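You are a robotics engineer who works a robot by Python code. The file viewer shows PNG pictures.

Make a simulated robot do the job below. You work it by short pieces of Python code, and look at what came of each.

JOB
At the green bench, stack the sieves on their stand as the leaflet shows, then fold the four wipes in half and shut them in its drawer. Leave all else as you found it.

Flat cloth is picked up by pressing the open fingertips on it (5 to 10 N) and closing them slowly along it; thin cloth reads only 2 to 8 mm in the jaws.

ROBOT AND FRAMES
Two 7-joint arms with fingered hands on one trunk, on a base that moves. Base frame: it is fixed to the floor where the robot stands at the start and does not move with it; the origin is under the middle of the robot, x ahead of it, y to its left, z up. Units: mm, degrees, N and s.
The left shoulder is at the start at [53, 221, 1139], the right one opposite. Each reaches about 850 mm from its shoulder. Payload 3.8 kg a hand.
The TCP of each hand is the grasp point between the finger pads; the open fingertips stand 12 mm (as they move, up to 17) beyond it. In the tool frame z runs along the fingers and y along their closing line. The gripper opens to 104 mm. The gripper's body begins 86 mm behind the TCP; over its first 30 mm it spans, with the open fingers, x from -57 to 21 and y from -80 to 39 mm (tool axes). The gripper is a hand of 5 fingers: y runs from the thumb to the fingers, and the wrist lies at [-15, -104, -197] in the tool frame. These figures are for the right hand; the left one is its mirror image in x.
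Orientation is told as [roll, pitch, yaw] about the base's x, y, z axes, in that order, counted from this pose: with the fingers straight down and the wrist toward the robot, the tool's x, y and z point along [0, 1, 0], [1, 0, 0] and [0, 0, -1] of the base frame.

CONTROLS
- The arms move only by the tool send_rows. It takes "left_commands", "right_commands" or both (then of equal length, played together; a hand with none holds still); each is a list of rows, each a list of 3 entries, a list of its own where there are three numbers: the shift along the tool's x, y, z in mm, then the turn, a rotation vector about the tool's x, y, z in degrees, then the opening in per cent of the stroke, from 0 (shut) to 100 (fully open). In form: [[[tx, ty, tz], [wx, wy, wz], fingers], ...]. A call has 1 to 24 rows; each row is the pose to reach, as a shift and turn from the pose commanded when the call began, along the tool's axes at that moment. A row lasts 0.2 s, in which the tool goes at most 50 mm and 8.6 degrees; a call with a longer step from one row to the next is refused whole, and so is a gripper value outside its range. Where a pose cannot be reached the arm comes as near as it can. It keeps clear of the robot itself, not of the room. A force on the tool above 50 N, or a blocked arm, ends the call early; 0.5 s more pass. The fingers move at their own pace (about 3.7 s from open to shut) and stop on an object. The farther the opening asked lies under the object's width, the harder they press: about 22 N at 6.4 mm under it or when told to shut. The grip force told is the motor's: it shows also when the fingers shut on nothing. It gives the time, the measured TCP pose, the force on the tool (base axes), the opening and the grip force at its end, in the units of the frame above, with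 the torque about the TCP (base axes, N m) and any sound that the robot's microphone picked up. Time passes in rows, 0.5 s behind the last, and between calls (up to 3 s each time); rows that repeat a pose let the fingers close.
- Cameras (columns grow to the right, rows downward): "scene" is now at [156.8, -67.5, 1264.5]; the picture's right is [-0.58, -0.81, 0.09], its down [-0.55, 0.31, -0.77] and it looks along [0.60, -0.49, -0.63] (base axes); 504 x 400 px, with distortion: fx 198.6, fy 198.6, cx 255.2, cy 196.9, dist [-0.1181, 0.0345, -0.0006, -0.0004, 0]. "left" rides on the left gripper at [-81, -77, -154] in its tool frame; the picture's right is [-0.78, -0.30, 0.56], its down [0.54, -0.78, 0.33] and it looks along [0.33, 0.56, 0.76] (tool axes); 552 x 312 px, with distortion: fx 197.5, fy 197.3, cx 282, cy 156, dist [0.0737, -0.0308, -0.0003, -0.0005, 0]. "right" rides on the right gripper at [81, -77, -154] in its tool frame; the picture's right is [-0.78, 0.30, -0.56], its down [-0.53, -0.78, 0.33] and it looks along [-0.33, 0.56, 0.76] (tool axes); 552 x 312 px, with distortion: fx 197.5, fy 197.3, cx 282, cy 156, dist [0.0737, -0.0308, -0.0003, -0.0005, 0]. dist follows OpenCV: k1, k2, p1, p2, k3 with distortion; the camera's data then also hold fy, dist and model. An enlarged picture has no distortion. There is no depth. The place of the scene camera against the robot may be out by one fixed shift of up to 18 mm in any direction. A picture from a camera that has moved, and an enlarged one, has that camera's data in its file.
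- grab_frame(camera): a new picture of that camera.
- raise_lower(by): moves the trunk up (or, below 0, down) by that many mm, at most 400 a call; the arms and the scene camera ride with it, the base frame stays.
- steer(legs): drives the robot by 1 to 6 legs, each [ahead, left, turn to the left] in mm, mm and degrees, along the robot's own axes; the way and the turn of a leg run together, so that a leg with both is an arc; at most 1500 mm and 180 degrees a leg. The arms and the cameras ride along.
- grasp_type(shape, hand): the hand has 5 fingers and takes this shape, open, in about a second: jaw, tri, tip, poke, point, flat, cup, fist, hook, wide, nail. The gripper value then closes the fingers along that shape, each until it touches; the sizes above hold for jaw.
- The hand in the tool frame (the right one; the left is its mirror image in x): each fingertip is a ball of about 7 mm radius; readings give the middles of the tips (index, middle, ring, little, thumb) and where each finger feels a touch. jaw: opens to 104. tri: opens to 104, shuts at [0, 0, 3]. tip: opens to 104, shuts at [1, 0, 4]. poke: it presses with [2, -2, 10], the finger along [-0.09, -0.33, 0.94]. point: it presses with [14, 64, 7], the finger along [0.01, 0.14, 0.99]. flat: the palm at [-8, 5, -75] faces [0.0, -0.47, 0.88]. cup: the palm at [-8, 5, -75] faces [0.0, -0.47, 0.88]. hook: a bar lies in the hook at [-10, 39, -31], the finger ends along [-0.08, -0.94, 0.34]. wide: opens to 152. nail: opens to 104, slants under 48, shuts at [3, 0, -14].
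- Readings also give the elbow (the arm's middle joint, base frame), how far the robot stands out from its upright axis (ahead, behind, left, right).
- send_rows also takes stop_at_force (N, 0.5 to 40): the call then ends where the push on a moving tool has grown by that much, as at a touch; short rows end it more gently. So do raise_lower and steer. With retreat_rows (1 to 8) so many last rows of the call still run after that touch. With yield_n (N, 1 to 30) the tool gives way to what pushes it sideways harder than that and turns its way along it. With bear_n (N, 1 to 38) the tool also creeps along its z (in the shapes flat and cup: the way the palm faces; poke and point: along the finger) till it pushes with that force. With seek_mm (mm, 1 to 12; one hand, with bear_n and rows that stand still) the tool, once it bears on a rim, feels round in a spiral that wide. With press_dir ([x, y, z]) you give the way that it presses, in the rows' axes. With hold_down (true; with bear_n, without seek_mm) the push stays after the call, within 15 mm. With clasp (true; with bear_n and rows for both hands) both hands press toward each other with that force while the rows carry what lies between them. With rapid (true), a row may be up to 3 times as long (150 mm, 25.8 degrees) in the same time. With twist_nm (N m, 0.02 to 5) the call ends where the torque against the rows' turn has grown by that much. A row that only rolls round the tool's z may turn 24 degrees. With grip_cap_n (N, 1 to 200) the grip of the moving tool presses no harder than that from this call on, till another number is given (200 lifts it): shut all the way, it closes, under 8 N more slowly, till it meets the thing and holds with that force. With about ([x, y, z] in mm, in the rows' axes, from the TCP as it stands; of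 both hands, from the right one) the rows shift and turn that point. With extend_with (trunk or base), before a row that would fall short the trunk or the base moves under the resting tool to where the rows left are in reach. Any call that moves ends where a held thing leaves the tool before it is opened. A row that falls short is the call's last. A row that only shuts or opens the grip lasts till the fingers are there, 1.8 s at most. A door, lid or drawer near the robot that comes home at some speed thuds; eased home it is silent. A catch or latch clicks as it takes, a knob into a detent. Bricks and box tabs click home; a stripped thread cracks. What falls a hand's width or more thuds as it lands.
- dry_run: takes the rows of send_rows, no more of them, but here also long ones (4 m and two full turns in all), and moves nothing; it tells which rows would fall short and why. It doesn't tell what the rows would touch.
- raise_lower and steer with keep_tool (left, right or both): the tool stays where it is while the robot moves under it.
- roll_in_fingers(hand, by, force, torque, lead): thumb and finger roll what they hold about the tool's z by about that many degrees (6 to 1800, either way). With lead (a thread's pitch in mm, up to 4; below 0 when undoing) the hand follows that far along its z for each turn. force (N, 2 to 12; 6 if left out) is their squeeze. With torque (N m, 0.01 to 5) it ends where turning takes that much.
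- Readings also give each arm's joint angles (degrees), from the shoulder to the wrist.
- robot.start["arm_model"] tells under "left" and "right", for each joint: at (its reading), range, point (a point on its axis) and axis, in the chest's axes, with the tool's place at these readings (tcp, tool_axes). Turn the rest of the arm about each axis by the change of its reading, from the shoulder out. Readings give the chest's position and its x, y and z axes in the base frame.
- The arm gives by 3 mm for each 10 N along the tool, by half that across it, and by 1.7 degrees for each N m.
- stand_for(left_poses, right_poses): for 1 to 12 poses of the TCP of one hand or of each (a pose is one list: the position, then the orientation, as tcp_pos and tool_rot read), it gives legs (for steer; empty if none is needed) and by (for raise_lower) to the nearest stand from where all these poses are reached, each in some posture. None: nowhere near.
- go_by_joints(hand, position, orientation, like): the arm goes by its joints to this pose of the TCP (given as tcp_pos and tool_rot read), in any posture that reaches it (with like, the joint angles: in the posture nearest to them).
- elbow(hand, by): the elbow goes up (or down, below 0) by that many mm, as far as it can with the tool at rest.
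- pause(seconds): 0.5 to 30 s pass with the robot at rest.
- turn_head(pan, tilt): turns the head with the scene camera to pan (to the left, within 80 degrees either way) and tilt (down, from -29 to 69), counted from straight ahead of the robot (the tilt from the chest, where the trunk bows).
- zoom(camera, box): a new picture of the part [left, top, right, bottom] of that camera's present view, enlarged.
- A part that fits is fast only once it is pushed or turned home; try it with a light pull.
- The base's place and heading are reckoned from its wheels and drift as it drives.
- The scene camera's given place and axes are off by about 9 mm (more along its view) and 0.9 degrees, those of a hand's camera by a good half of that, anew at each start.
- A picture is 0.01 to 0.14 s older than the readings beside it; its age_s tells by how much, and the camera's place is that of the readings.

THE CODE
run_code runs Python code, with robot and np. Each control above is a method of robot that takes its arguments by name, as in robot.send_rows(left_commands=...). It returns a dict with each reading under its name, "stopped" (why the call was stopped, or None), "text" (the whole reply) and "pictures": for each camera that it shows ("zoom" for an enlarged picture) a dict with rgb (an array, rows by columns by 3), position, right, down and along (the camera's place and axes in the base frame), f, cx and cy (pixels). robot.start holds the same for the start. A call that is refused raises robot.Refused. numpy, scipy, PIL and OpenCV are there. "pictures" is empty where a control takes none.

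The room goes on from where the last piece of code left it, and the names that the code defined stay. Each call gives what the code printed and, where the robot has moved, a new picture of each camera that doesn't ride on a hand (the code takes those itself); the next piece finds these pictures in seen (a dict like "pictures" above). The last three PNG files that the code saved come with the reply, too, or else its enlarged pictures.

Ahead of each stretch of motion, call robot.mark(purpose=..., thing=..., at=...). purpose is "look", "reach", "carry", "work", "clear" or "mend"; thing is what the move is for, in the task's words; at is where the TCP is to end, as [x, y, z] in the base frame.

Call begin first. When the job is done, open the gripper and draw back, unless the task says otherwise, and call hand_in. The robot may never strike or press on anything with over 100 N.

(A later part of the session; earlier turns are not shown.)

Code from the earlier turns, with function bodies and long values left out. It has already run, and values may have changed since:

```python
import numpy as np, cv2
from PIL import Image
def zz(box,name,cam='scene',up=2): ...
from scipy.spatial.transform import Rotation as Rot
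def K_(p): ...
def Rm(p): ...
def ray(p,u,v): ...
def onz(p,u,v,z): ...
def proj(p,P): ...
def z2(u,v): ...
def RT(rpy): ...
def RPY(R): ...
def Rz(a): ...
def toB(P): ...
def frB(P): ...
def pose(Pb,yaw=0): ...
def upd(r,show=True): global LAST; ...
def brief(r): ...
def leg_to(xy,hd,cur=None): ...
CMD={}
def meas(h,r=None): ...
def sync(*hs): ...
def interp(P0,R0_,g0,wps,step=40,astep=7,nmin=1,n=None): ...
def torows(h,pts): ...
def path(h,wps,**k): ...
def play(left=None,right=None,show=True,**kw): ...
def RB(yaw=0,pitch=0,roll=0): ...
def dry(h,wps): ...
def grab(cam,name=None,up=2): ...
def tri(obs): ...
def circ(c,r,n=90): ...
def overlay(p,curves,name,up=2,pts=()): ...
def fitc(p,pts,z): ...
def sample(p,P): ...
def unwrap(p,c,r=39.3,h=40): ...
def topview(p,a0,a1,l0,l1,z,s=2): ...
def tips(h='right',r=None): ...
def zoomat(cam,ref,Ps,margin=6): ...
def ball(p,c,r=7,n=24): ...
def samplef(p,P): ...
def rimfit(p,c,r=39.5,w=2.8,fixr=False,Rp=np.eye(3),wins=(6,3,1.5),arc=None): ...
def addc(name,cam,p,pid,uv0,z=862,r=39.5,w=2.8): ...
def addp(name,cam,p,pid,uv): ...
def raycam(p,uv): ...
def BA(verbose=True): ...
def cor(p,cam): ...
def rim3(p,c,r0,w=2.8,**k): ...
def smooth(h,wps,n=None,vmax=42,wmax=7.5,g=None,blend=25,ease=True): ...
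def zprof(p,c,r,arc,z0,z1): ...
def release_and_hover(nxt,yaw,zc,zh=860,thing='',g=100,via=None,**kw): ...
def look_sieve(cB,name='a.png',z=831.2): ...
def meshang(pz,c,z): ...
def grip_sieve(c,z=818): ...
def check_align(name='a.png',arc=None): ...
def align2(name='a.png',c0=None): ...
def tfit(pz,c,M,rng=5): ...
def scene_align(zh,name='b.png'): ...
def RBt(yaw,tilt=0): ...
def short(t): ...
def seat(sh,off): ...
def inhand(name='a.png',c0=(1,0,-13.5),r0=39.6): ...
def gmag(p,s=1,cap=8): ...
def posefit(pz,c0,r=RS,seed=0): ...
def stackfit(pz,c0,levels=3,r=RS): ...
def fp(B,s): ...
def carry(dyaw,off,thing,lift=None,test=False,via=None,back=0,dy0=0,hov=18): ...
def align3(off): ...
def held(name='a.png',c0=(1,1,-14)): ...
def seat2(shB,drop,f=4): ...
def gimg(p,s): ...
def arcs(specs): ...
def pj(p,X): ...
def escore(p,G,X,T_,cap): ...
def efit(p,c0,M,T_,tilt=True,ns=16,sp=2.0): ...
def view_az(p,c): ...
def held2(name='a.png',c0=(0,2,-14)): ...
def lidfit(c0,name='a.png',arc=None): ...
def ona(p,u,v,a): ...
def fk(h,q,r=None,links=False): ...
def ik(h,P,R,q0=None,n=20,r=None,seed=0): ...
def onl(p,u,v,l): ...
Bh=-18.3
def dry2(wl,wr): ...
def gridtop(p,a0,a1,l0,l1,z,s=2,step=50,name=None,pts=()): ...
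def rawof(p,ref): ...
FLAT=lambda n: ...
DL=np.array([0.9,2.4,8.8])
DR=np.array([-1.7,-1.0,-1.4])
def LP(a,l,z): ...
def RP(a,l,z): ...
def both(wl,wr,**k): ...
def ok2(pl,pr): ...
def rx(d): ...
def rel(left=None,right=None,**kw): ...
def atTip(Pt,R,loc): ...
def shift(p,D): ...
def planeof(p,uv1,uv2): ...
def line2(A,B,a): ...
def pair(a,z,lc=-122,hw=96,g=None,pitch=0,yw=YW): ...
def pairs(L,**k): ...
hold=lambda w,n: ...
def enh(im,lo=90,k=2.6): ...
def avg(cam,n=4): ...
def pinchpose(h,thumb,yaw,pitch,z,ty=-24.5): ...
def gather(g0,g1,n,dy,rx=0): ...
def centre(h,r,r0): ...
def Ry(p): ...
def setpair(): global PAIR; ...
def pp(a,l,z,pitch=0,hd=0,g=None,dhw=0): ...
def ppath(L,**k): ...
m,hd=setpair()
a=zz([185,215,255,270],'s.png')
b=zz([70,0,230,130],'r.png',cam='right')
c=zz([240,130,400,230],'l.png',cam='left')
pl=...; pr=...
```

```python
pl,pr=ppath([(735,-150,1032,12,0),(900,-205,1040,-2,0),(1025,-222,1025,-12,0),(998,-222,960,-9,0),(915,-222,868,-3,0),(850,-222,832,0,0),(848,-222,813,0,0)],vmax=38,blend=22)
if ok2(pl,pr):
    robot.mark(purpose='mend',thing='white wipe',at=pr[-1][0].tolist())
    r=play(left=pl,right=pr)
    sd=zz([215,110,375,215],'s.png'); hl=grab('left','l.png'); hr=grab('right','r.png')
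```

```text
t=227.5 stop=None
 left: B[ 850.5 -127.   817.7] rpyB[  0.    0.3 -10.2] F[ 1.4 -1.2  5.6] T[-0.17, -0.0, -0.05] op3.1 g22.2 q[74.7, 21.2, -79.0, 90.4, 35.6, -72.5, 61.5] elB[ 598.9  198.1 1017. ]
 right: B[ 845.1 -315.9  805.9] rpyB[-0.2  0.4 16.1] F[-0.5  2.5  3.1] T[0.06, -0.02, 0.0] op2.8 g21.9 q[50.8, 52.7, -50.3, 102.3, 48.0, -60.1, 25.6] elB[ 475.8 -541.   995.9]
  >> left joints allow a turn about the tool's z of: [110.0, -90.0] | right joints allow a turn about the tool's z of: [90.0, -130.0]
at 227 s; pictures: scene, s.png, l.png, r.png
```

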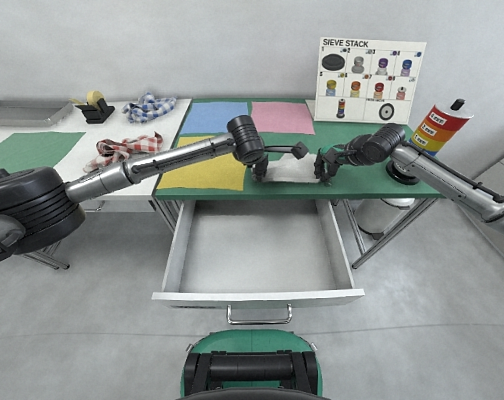

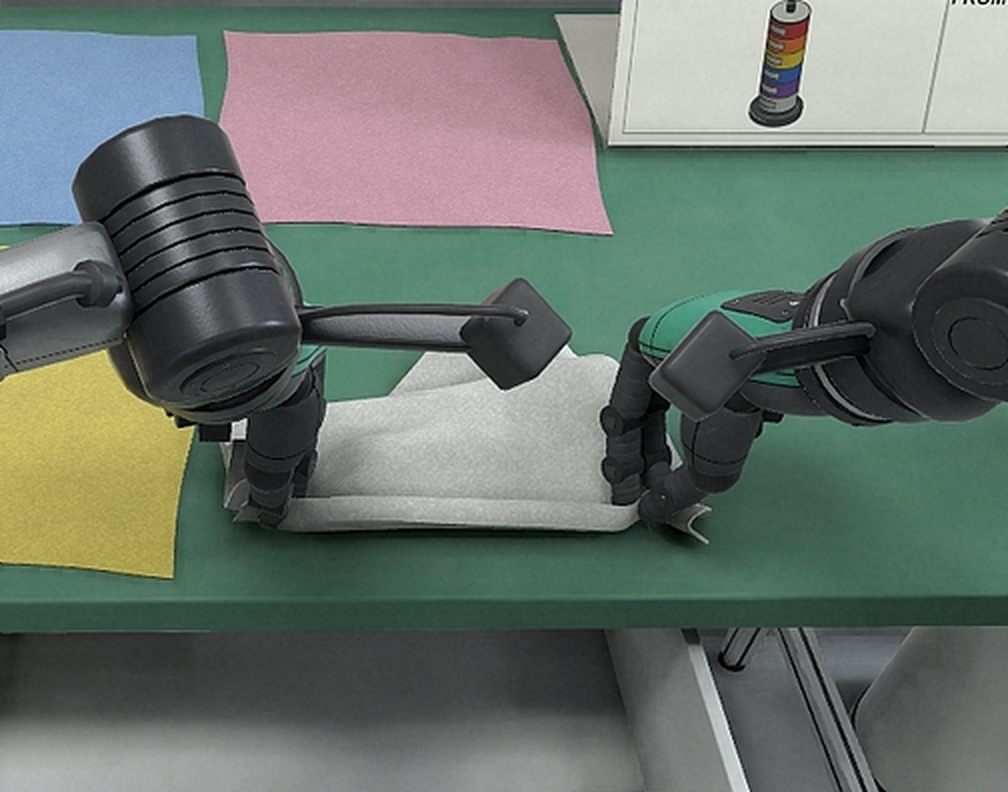

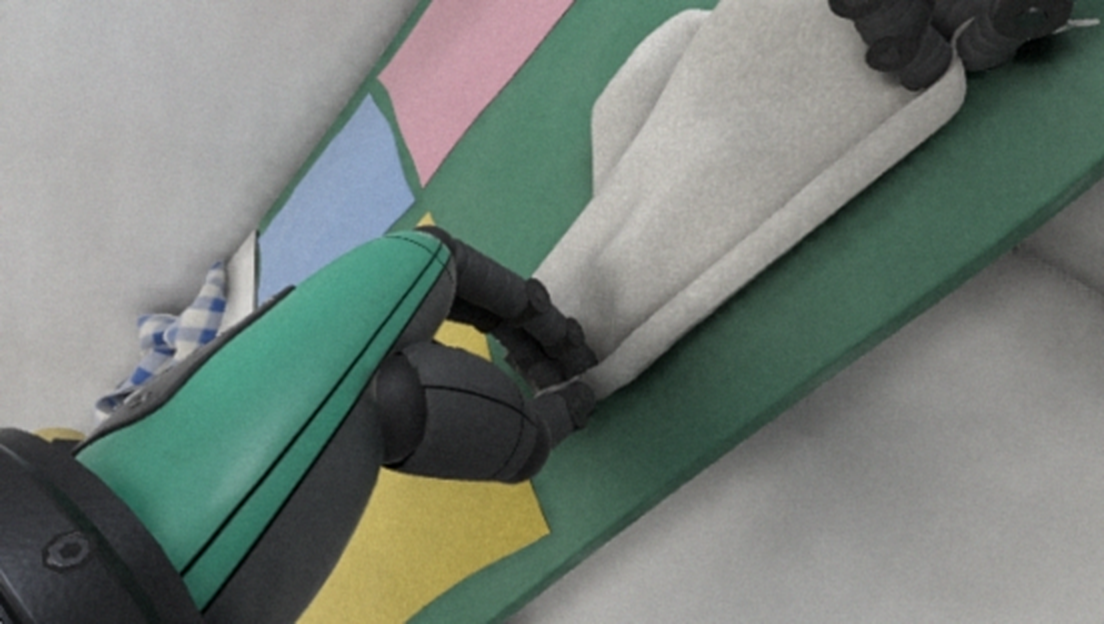

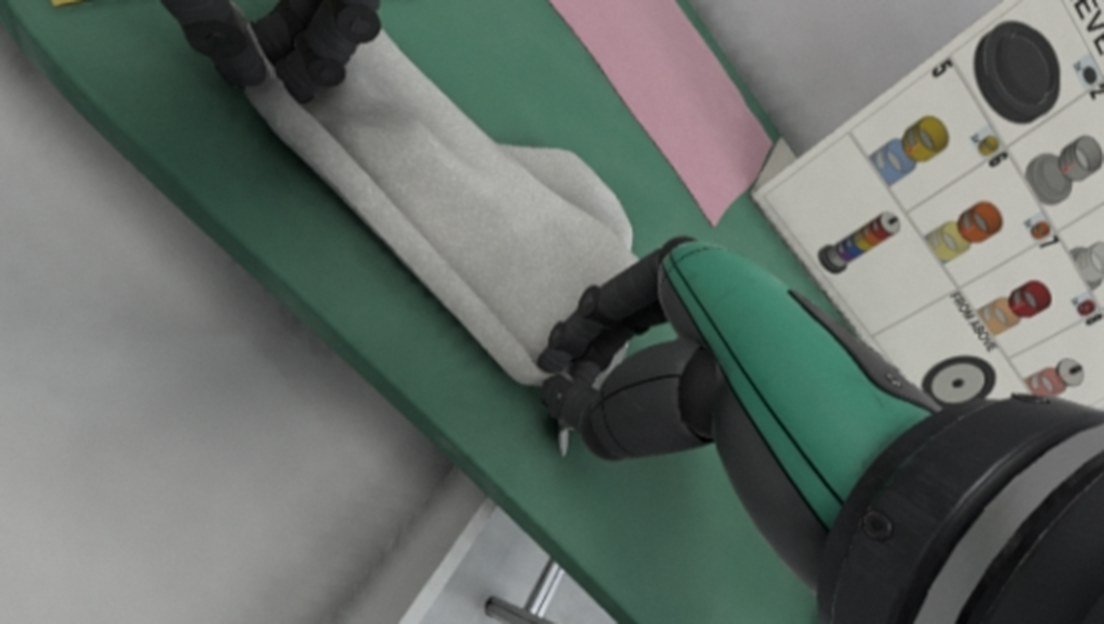

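```python
PL,RL=CMD['left']; PR,RR=CMD['right']
pl=[(PL+[0,0,2],RL,16),(PL+[0,0,3],RL,32),(PL+[0,0,3],RL,32),(PL+[0,0,12],RL,32),(PL+[0,0,24],RL,32),(PL+[0,0,30],RL,32)]
pr=[(PR+[0,0,2],RR,0)]*5
tgt=PR+frB([-8,-72,2])
for s in (0.1,0.3,0.52,0.74,0.92,1.0): pr.append((PR+[0,0,2]+(tgt-PR-[0,0,2])*s,RR,0))
pl+=[pl[-1]]*(len(pr)-len(pl))
if ok2(pl,pr):
    robot.mark(purpose='mend',thing='white wipe',at=tgt.tolist())
    r=play(left=pl,right=pr)
    sd=zz([235,125,375,205],'s.png'); hl=grab('left','l.png'); hr=grab('right','r.png')
```

```text
t=230.1 stop=None
 left: B[ 850.4 -126.9  843.3] rpyB[  0.2   0.6 -10.2] F[-0.1  0.8 -0.2] T[-0.11, -0.04, -0.05] op34.6 g0.0 q[76.5, 21.3, -77.1, 91.9, 37.7, -75.5, 60.3] elB[ 603.4  198.3 1026.2]
 right: B[ 837.4 -389.4  807.4] rpyB[-0.1  1.  16.2] F[0.5 0.5 0.3] T[0.02, 0.05, 0.01] op2.8 g21.8 q[47.7, 61.9, -46.6, 100.8, 58.2, -54.8, 16.4] elB[ 445.1 -568.9 1020.1]
  >> left joints allow a turn about the tool's z of: [110.0, -100.0] | right joints allow a turn about the tool's z of: [170.0, -130.0]
at 230 s; pictures: scene, s.png, l.png, r.png
```

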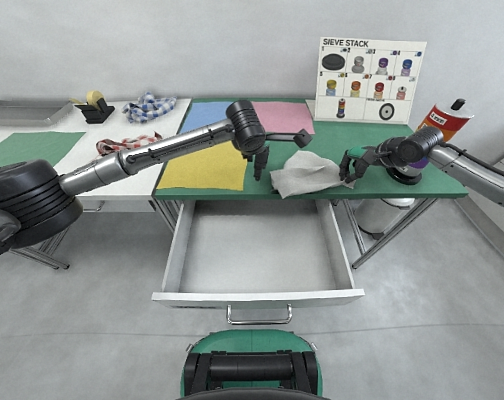

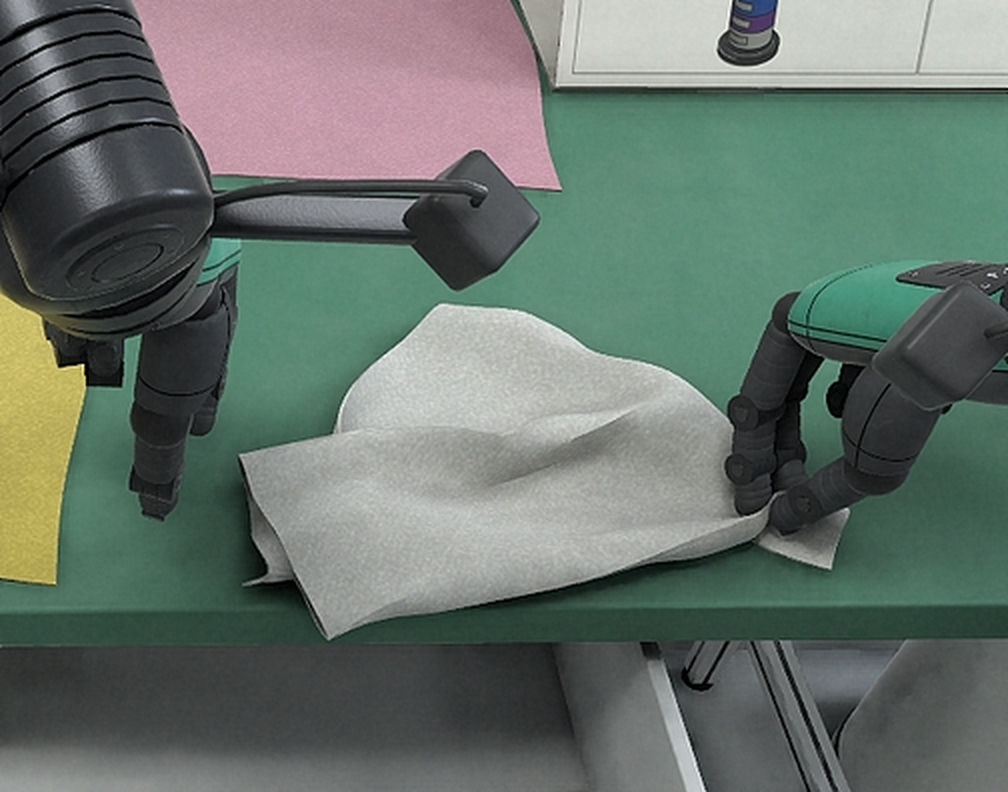

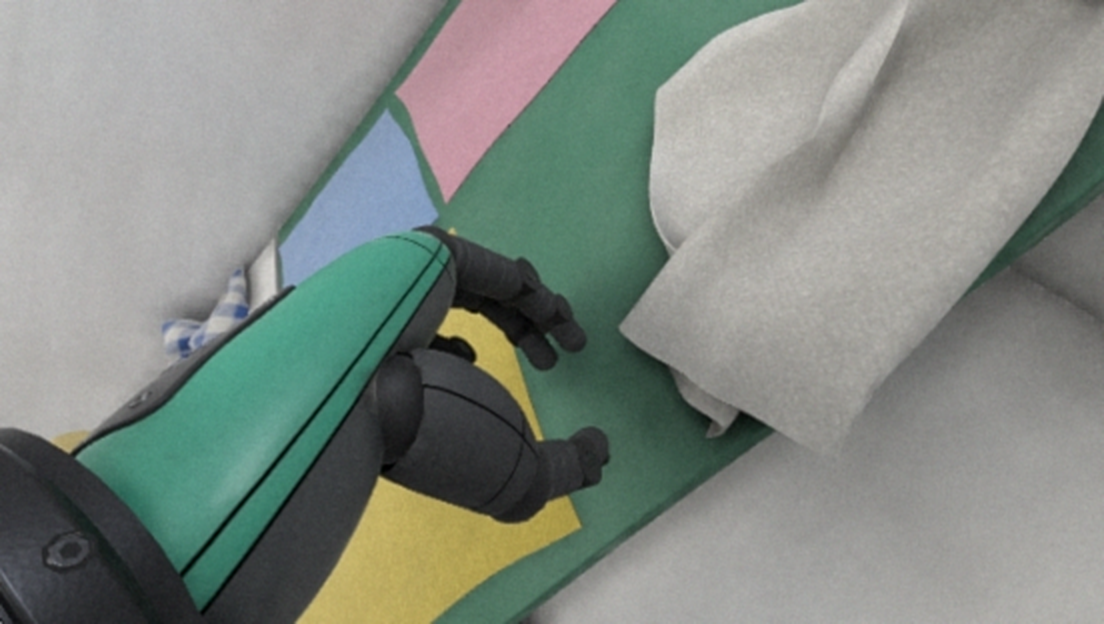

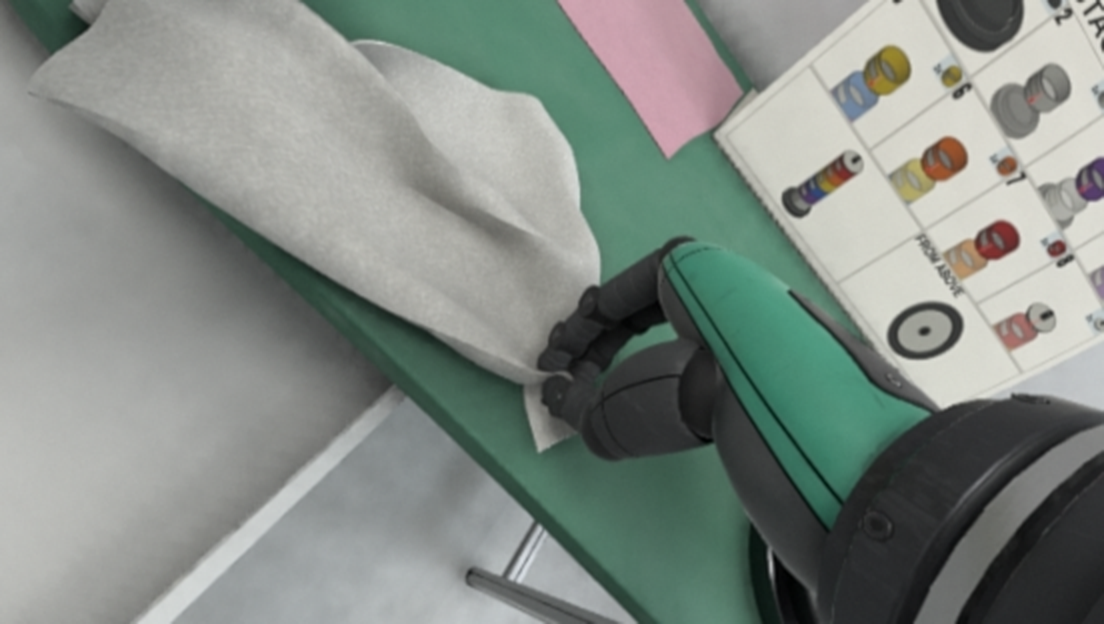

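```python
sync()
sdc=cor(sd,'scene'); hlc=shift(cor(hl,'left'),DL); hrc=shift(cor(hr,'right'),DR)
def T3(*obs):
    X,e=tri([(p,z2(*uv)) for p,uv in obs]); return toB(X).round(),e
print('TL',T3((sdc,(328,638)),(hlc,(836,452)),(hrc,(29,92))))
print('BL',T3((sdc,(243,585)),(hlc,(707,436))))
print('fold L',T3((sdc,(240,455)),(hlc,(620,329))))
print('TR',T3((sdc,(832,569)),(hrc,(540,451))))
print('BR?',T3((sdc,(440,304)),(hlc,(660,88)),(hrc,(535,95))))
gridtop(sdc,740,1020,-440,-100,797,s=3,name='t.png')
a=zz([260,165,320,205],'s.png'); b=zz([300,140,460,240],'l.png',cam='left')
```

```text
TL (array([ 777., -192.,  799.]), [1.4, 2.3, 1.2])
BL (array([ 809., -160.,  794.]), [0.2, 0.2])
fold L (array([ 870., -161.,  808.]), [0.7, 0.7])
TR (array([ 813., -402.,  797.]), [0.0, 0.0])
BR? (array([ 966., -263.,  813.]), [1.6, 2.9, 1.6])
at 230 s; pictures: t.png, s.png, l.png
```

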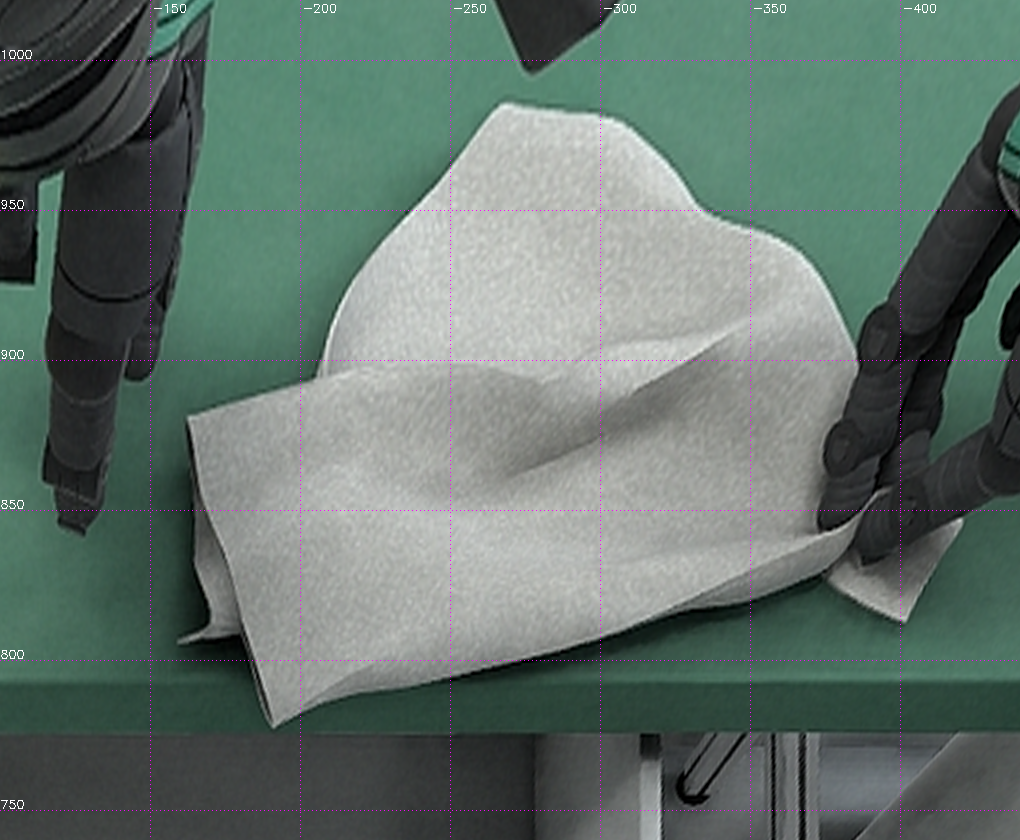

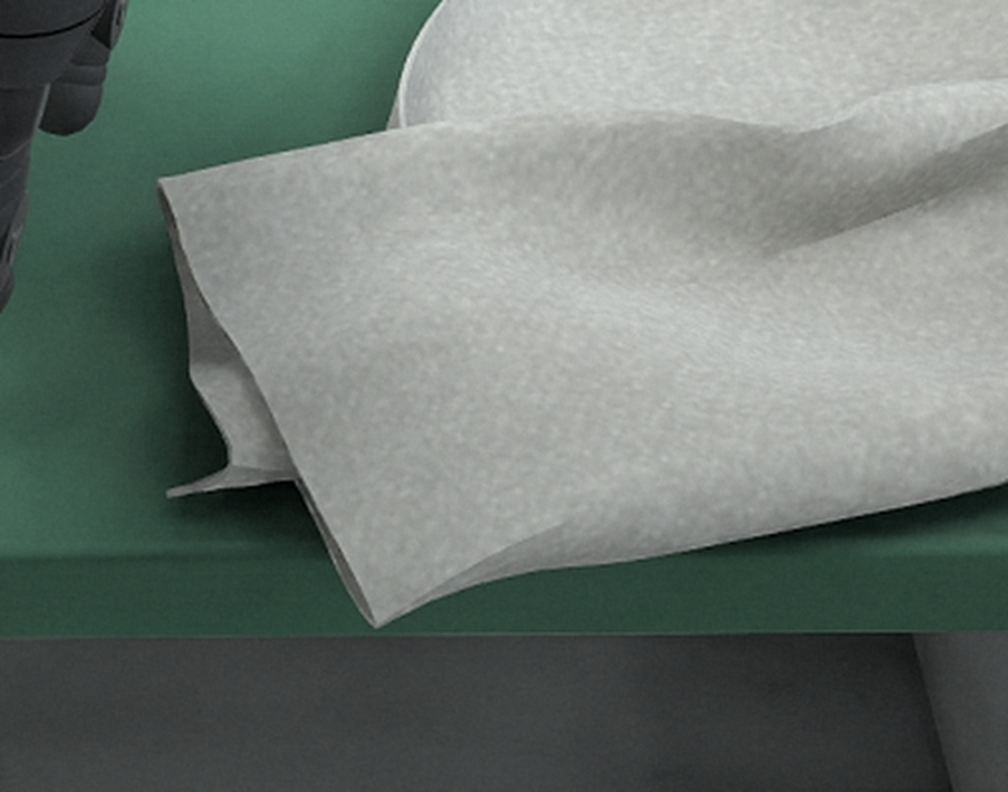

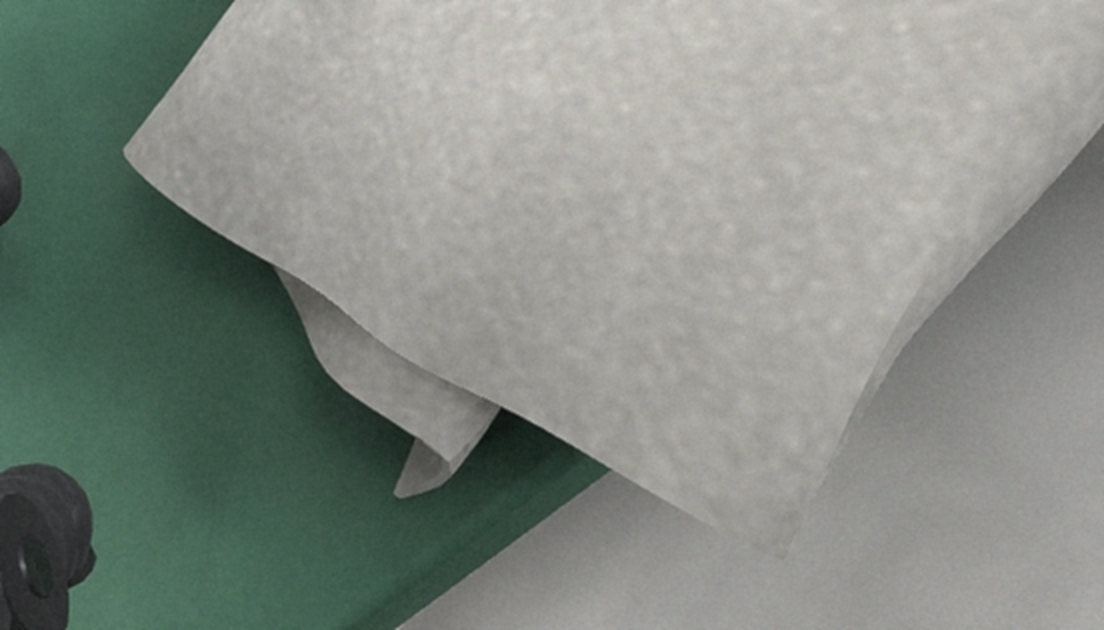

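```python
PL,RL=CMD['left']; PR,RR=CMD['right']
RLs=RB(0,0,-65)
print('left z axis',toB(RLs[:,2]),'y',toB(RLs[:,1]))
wl=[(LP(835,-100,885),RB(-5,0,-20),45),(LP(790,-105,915),RLs,45)]
wr=[(RP(835,-375,880),RB(14,0),0),(RP(800,-300,1120),RB(8,0),0)]
pl,pr=both(wl,wr,vmax=32,blend=25)
print(len(pl))
if ok2(pl,pr):
    robot.mark(purpose='mend',thing='white wipe',at=wr[-1][0].tolist())
    r=play(left=pl,right=pr)
    robot.pause(seconds=1.0)
    S=grab('scene'); sd=zz([240,50,400,220],'s.png'); hl=grab('left','l.png'); hr=grab('right','r.png')
```

```text
left z axis [ 0.  -0.9 -0.4] y [ 1. -0.  0.]
12
t=232.9 stop=None
 left: B[ 791.  -102.3  924.6] rpyB[-64.7   0.1  -0.4] F[ 0.   0.6 -0.3] T[0.01, 0.0, -0.06] op44.4 g0.0 q[46.2, 51.6, -53.7, 117.0, 51.5, -25.6, 82.5] elB[475.2 334.  980.2]
 right: B[ 796.9 -300.  1118.7] rpyB[-0.1 -0.1  8.2] F[ 0.2 -0.2 -0.3] T[0.03, 0.02, 0.01] op2.8 g22.2 q[84.9, 47.5, -39.1, 109.9, 65.7, -103.6, 37.0] elB[ 542.3 -525.3 1099.9]
  >> left joints allow a turn about the tool's z of: [20.0, -140.0] | right joints allow a turn about the tool's z of: [130.0, -120.0]
at 235 s; pictures: scene, s.png, l.png, r.png
```

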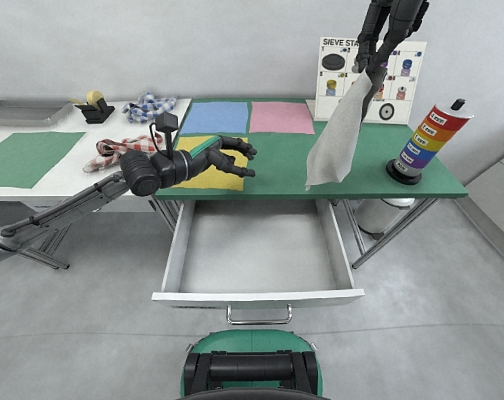

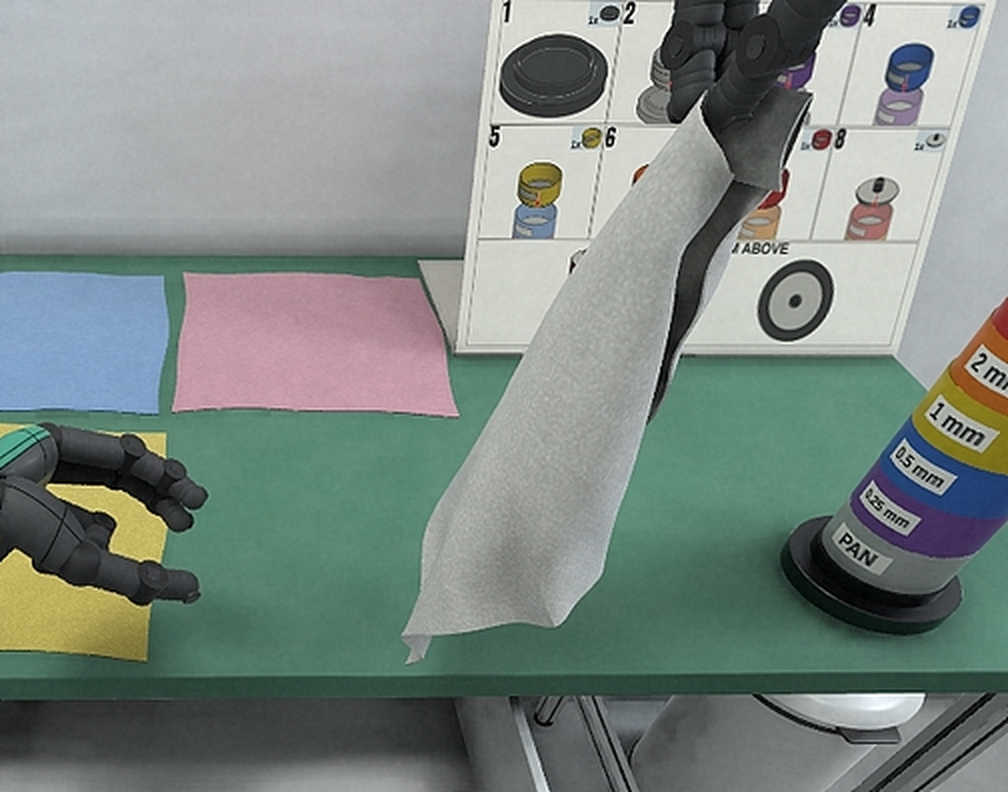

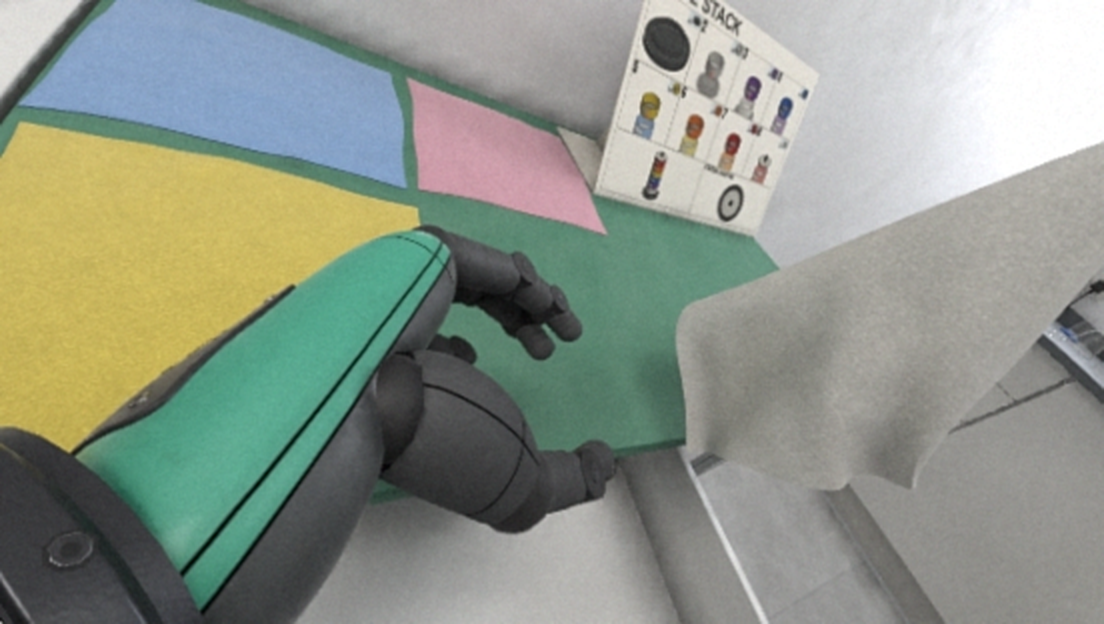

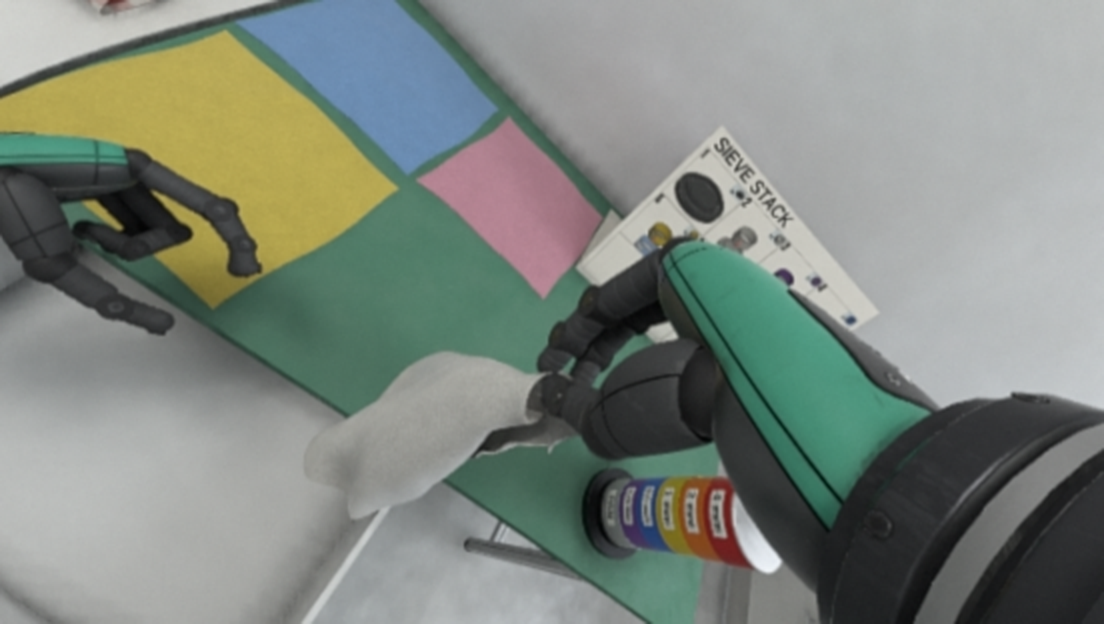

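```python
a=zz([290,125,370,195],'s.png'); b=zz([330,130,530,260],'l.png',cam='left'); c=zz([145,170,305,265],'r.png',cam='right')
for p,n in ((a,'s.png'),(b,'l.png'),(c,'r.png')):
    im=cv2.resize(p['rgb'],None,fx=2,fy=2,interpolation=cv2.INTER_CUBIC); Image.fromarray(enh(im,30,1.45)).save(n)
ac=cor(a,'scene'); bc=shift(cor(b,'left'),DL); cc=shift(cor(c,'right'),DR)
```

```text
at 238 s; pictures: s.png, l.png, r.png
```

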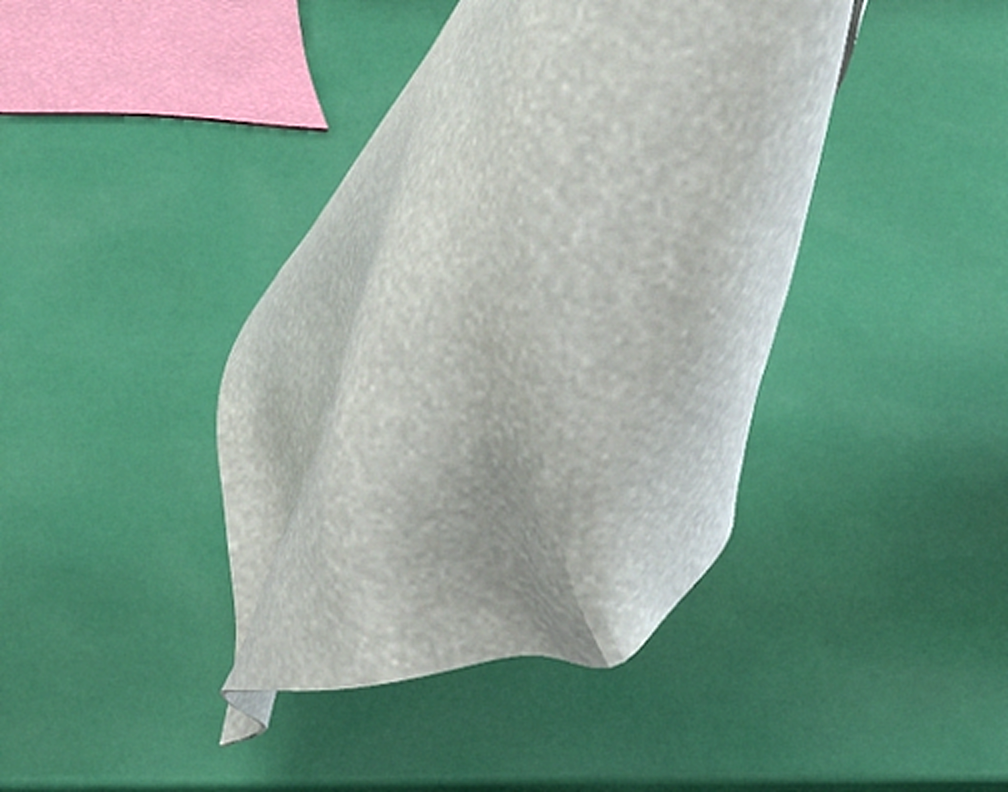

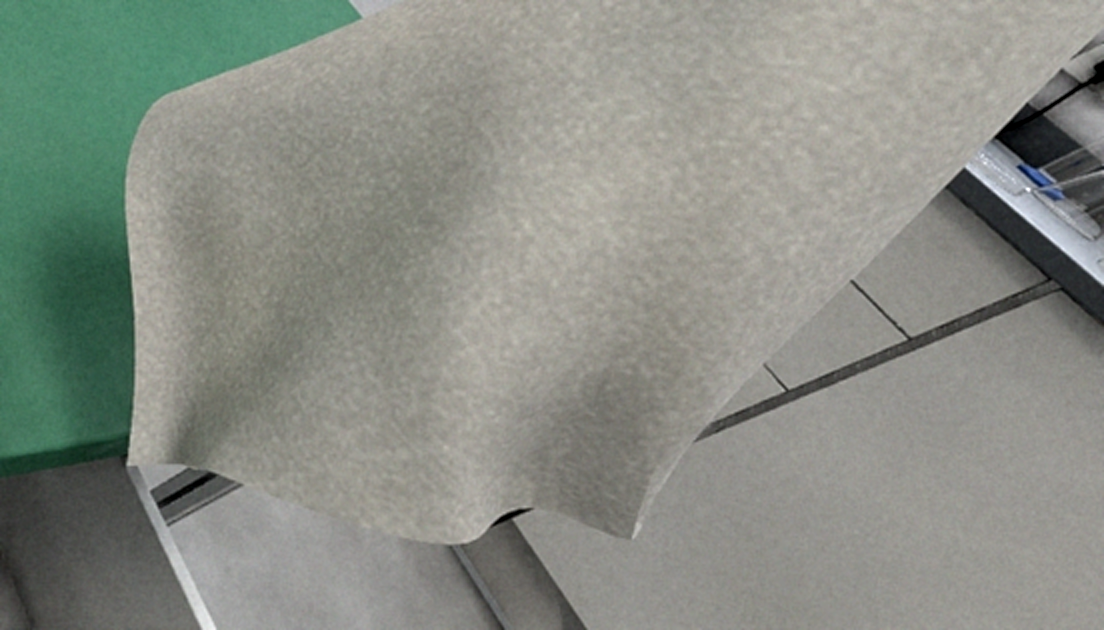

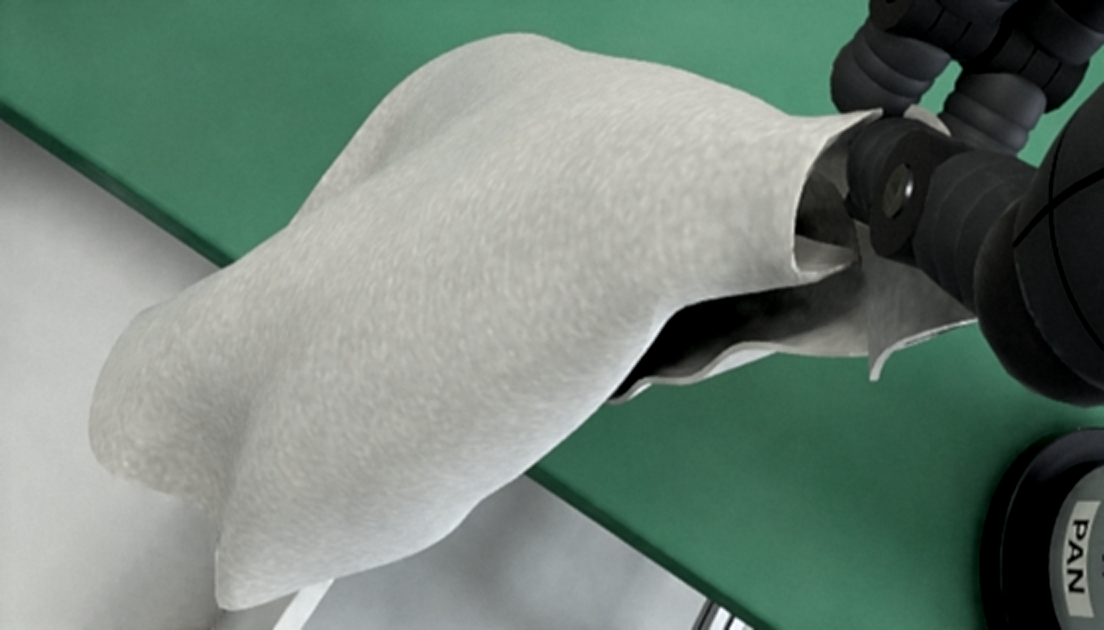

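```python
print('BL',T3((ac,(220,743)),(bc,(128,465))))
print('bulge',T3((ac,(224,690)),(bc,(465,543)),(cc,(92,440))))
print('valley',T3((ac,(530,655)),(bc,(530,508))))
print('P1',T3((ac,(612,666)),(bc,(635,538)),(cc,(226,608))))
for uv in [(330,580),(400,562),(445,540),(480,500)]: print('P2',uv,T3((ac,(730,540)),(cc,uv)))
print('far bulge',T3((ac,(220,400)),(bc,(150,110)),(cc,(500,35))))
print(toB(ac['position']),toB(bc['position']),toB(cc['position']))
```

```text
BL (array([ 778., -249.,  832.]), [0.5, 0.5])
bulge (array([ 727., -236.,  914.]), [13.7, 6.4, 10.0])
valley (array([ 727., -281.,  916.]), [0.2, 0.2])
P1 (array([ 715., -289.,  928.]), [1.1, 1.3, 2.0])
P2 (330, 580) (array([ 727., -303.,  947.]), [4.0, 4.0])
P2 (400, 562) (array([ 739., -315.,  935.]), [1.6, 1.6])
P2 (445, 540) (array([ 749., -323.,  925.]), [0.9, 0.9])
P2 (480, 500) (array([ 761., -329.,  914.]), [2.6, 2.6])
far bulge (array([ 867., -261.,  883.]), [18.7, 13.1, 7.2])
[ 450.2 -106.9 1214.9] [ 720.    -4.3 1047.9] [ 706.7 -229.5 1276.8]
at 238 s; pictures: none, as the robot has not moved
```

```python
sync()
for yr,zr in [(-55,1150),(-75,1150),(-55,1120)]:
    print('R',yr,zr,short(dry('right',[(RP(800,-280,zr),RB(yr),0)])))
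for yl,ro in [(27,-130),(10,-130),(0,-130),(27,-120),(40,-130),(27,-140)]:
    R=RB(yl,0,ro); P=LP(765,-255,960)
    print('L',yl,ro,toB(R[:,2]*100),toB(P+R@np.array([15,-104,-197])),short(dry('left',[(P-R[:,2]*70,R,40),(P,R,40)])))
```

```text
R -55 1150 ok
R -75 1150 ok
R -55 1120 ok
L 27 -130 [ 34.8 -68.3  64.3] [ 609.1 -173.9  830.7] ok
L 10 -130 [ 13.3 -75.4  64.3] [ 638.9 -131.5  830.7] ok
L 0 -130 [  0.  -76.6  64.3] [ 661.9 -111.3  830.7] ok
L 27 -120 [ 39.3 -77.2  50. ] [ 599.2 -154.5  857.3] ok
L 40 -130 [ 49.2 -58.7  64.3] [ 595.4 -211.2  830.7] ok
L 27 -140 [ 29.2 -57.3  76.6] [ 621.  -197.2  808.2] ok
at 238 s; pictures: scene
```

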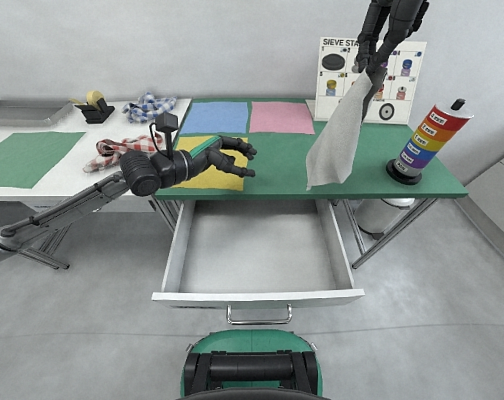

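```python
wl=[(LP(735,-130,935),RB(18,0,-120),35)]
wr=[(RP(800,-280,1205),RB(-62,0),0)]
pl,pr=both(wl,wr,vmax=25,wmax=6.5,blend=10)
print(len(pl))
if ok2(pl,pr):
    robot.mark(purpose='mend',thing='white wipe',at=wr[-1][0].tolist())
    r=play(left=pl,right=pr)
    r=upd(robot.pause(seconds=1.5),False)
    S=grab('scene'); sd=zz([260,30,400,170],'s.png'); hl=grab('left','l.png'); hr=grab('right','r.png')
```

```text
13
t=240.8 stop=None
 left: B[ 735.8 -128.   943.5] rpyB[-120.1    0.    18.4] F[ 0.1  0.6 -0.3] T[0.11, -0.02, -0.1] op37.1 g0.1 q[0.9, 17.2, -34.2, 109.6, 27.4, 21.9, 89.4] elB[323.  192.1 845. ]
 right: B[ 797.9 -282.2 1203.9] rpyB[  0.1   0.  -61.9] F[-0.  -0.2 -0.1] T[0.03, -0.0, 0.02] op1.0 g22.1 q[144.0, 29.0, -104.5, 84.4, 90.9, -115.1, 103.6] elB[ 529.6 -439.  1313.8]
  >> left joints allow a turn about the tool's z of: [360.0, -200.0] | right joints allow a turn about the tool's z of: [40.0, -180.0]
at 243 s; pictures: scene, s.png, l.png, r.png
```

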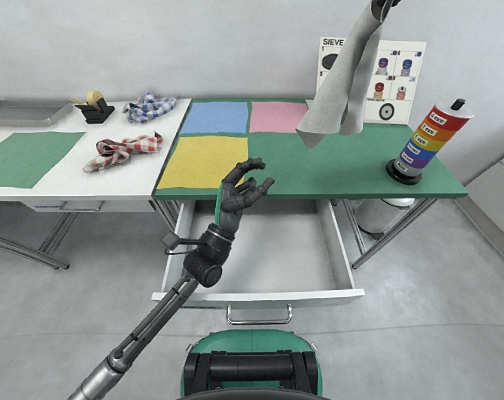

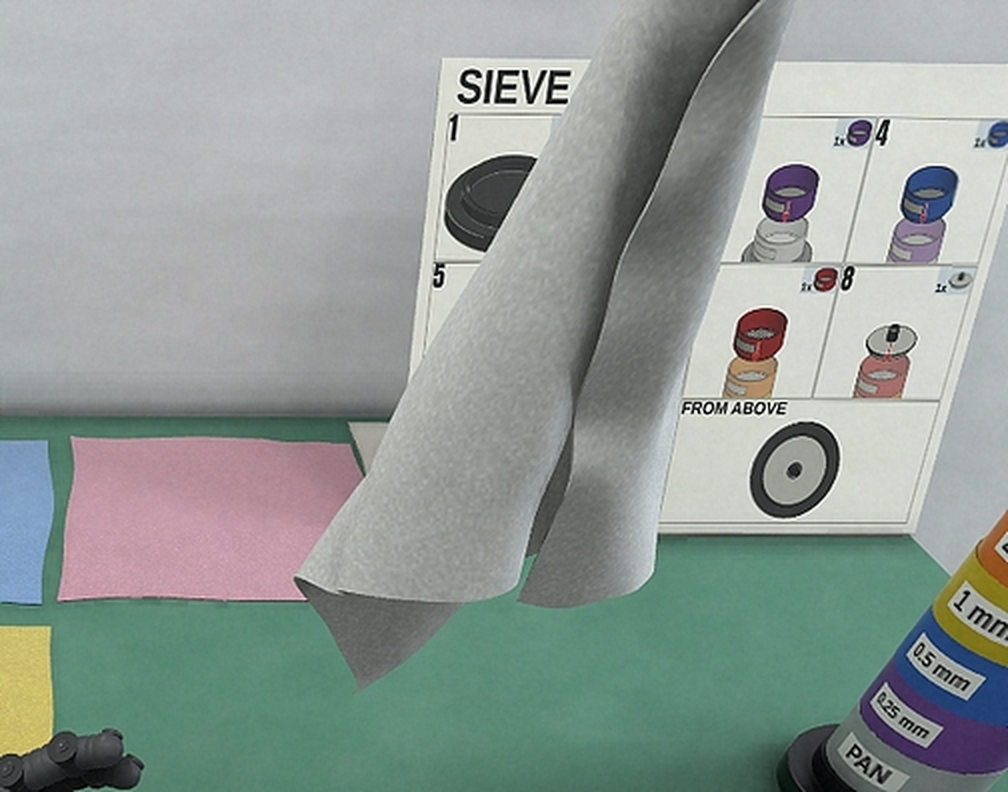

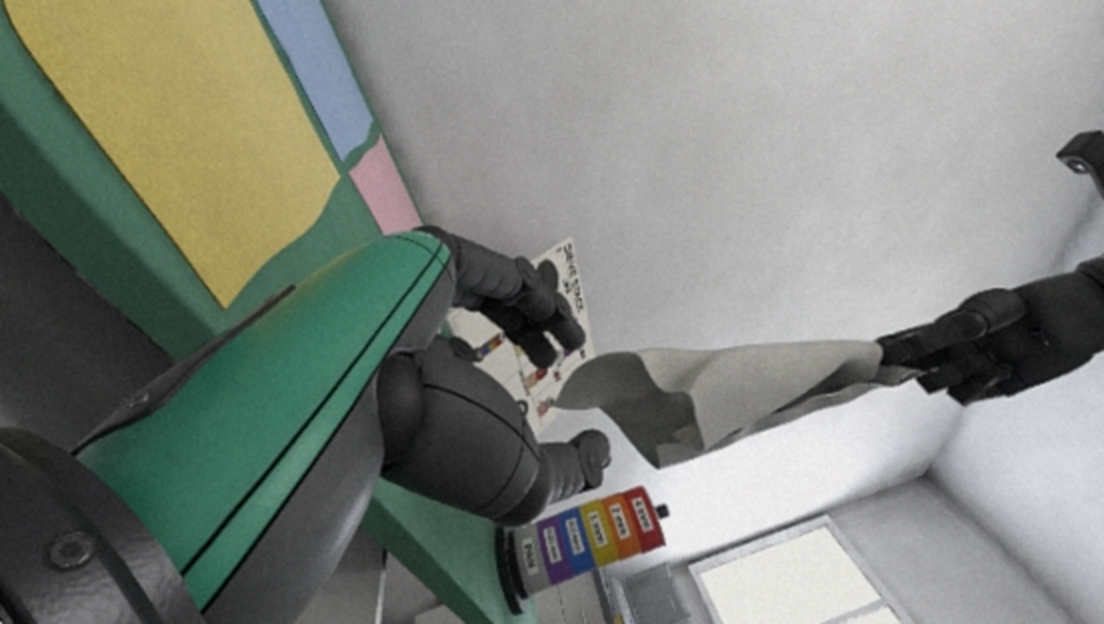

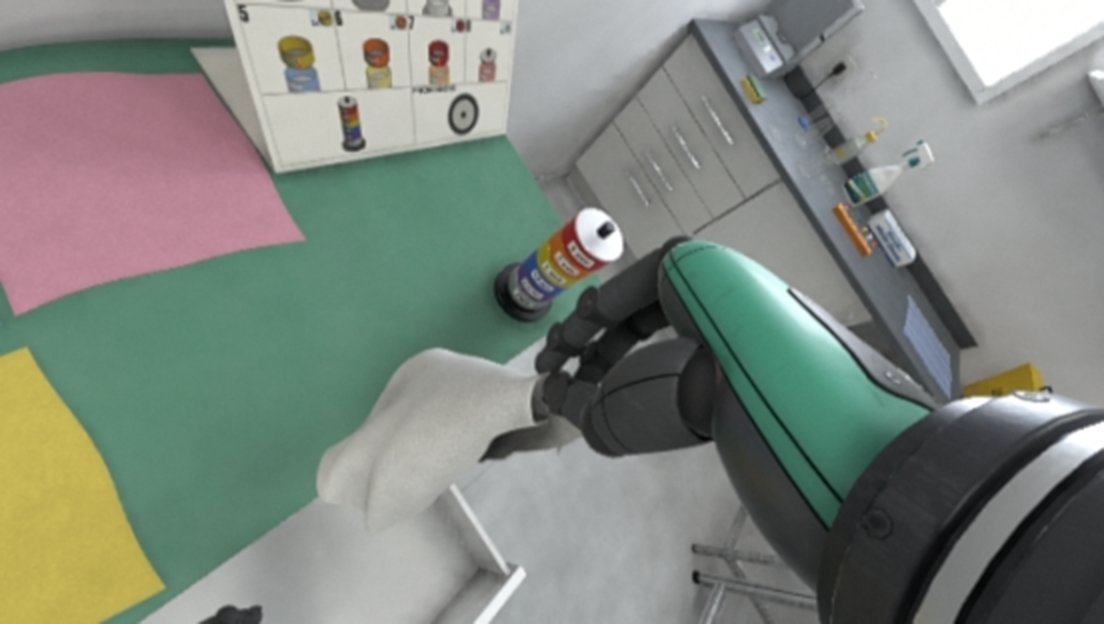

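```python
a=zz([292,85,362,140],'s.png'); b=zz([270,160,410,240],'l.png',cam='left')
for p,n in ((a,'s.png'),(b,'l.png')):
    im=cv2.resize(p['rgb'],None,fx=2,fy=2,interpolation=cv2.INTER_CUBIC); Image.fromarray(enh(im,25,1.5)).save(n)
ac=cor(a,'scene'); bc=shift(cor(b,'left'),DL)
```

```text
at 243 s; pictures: s.png, l.png
```

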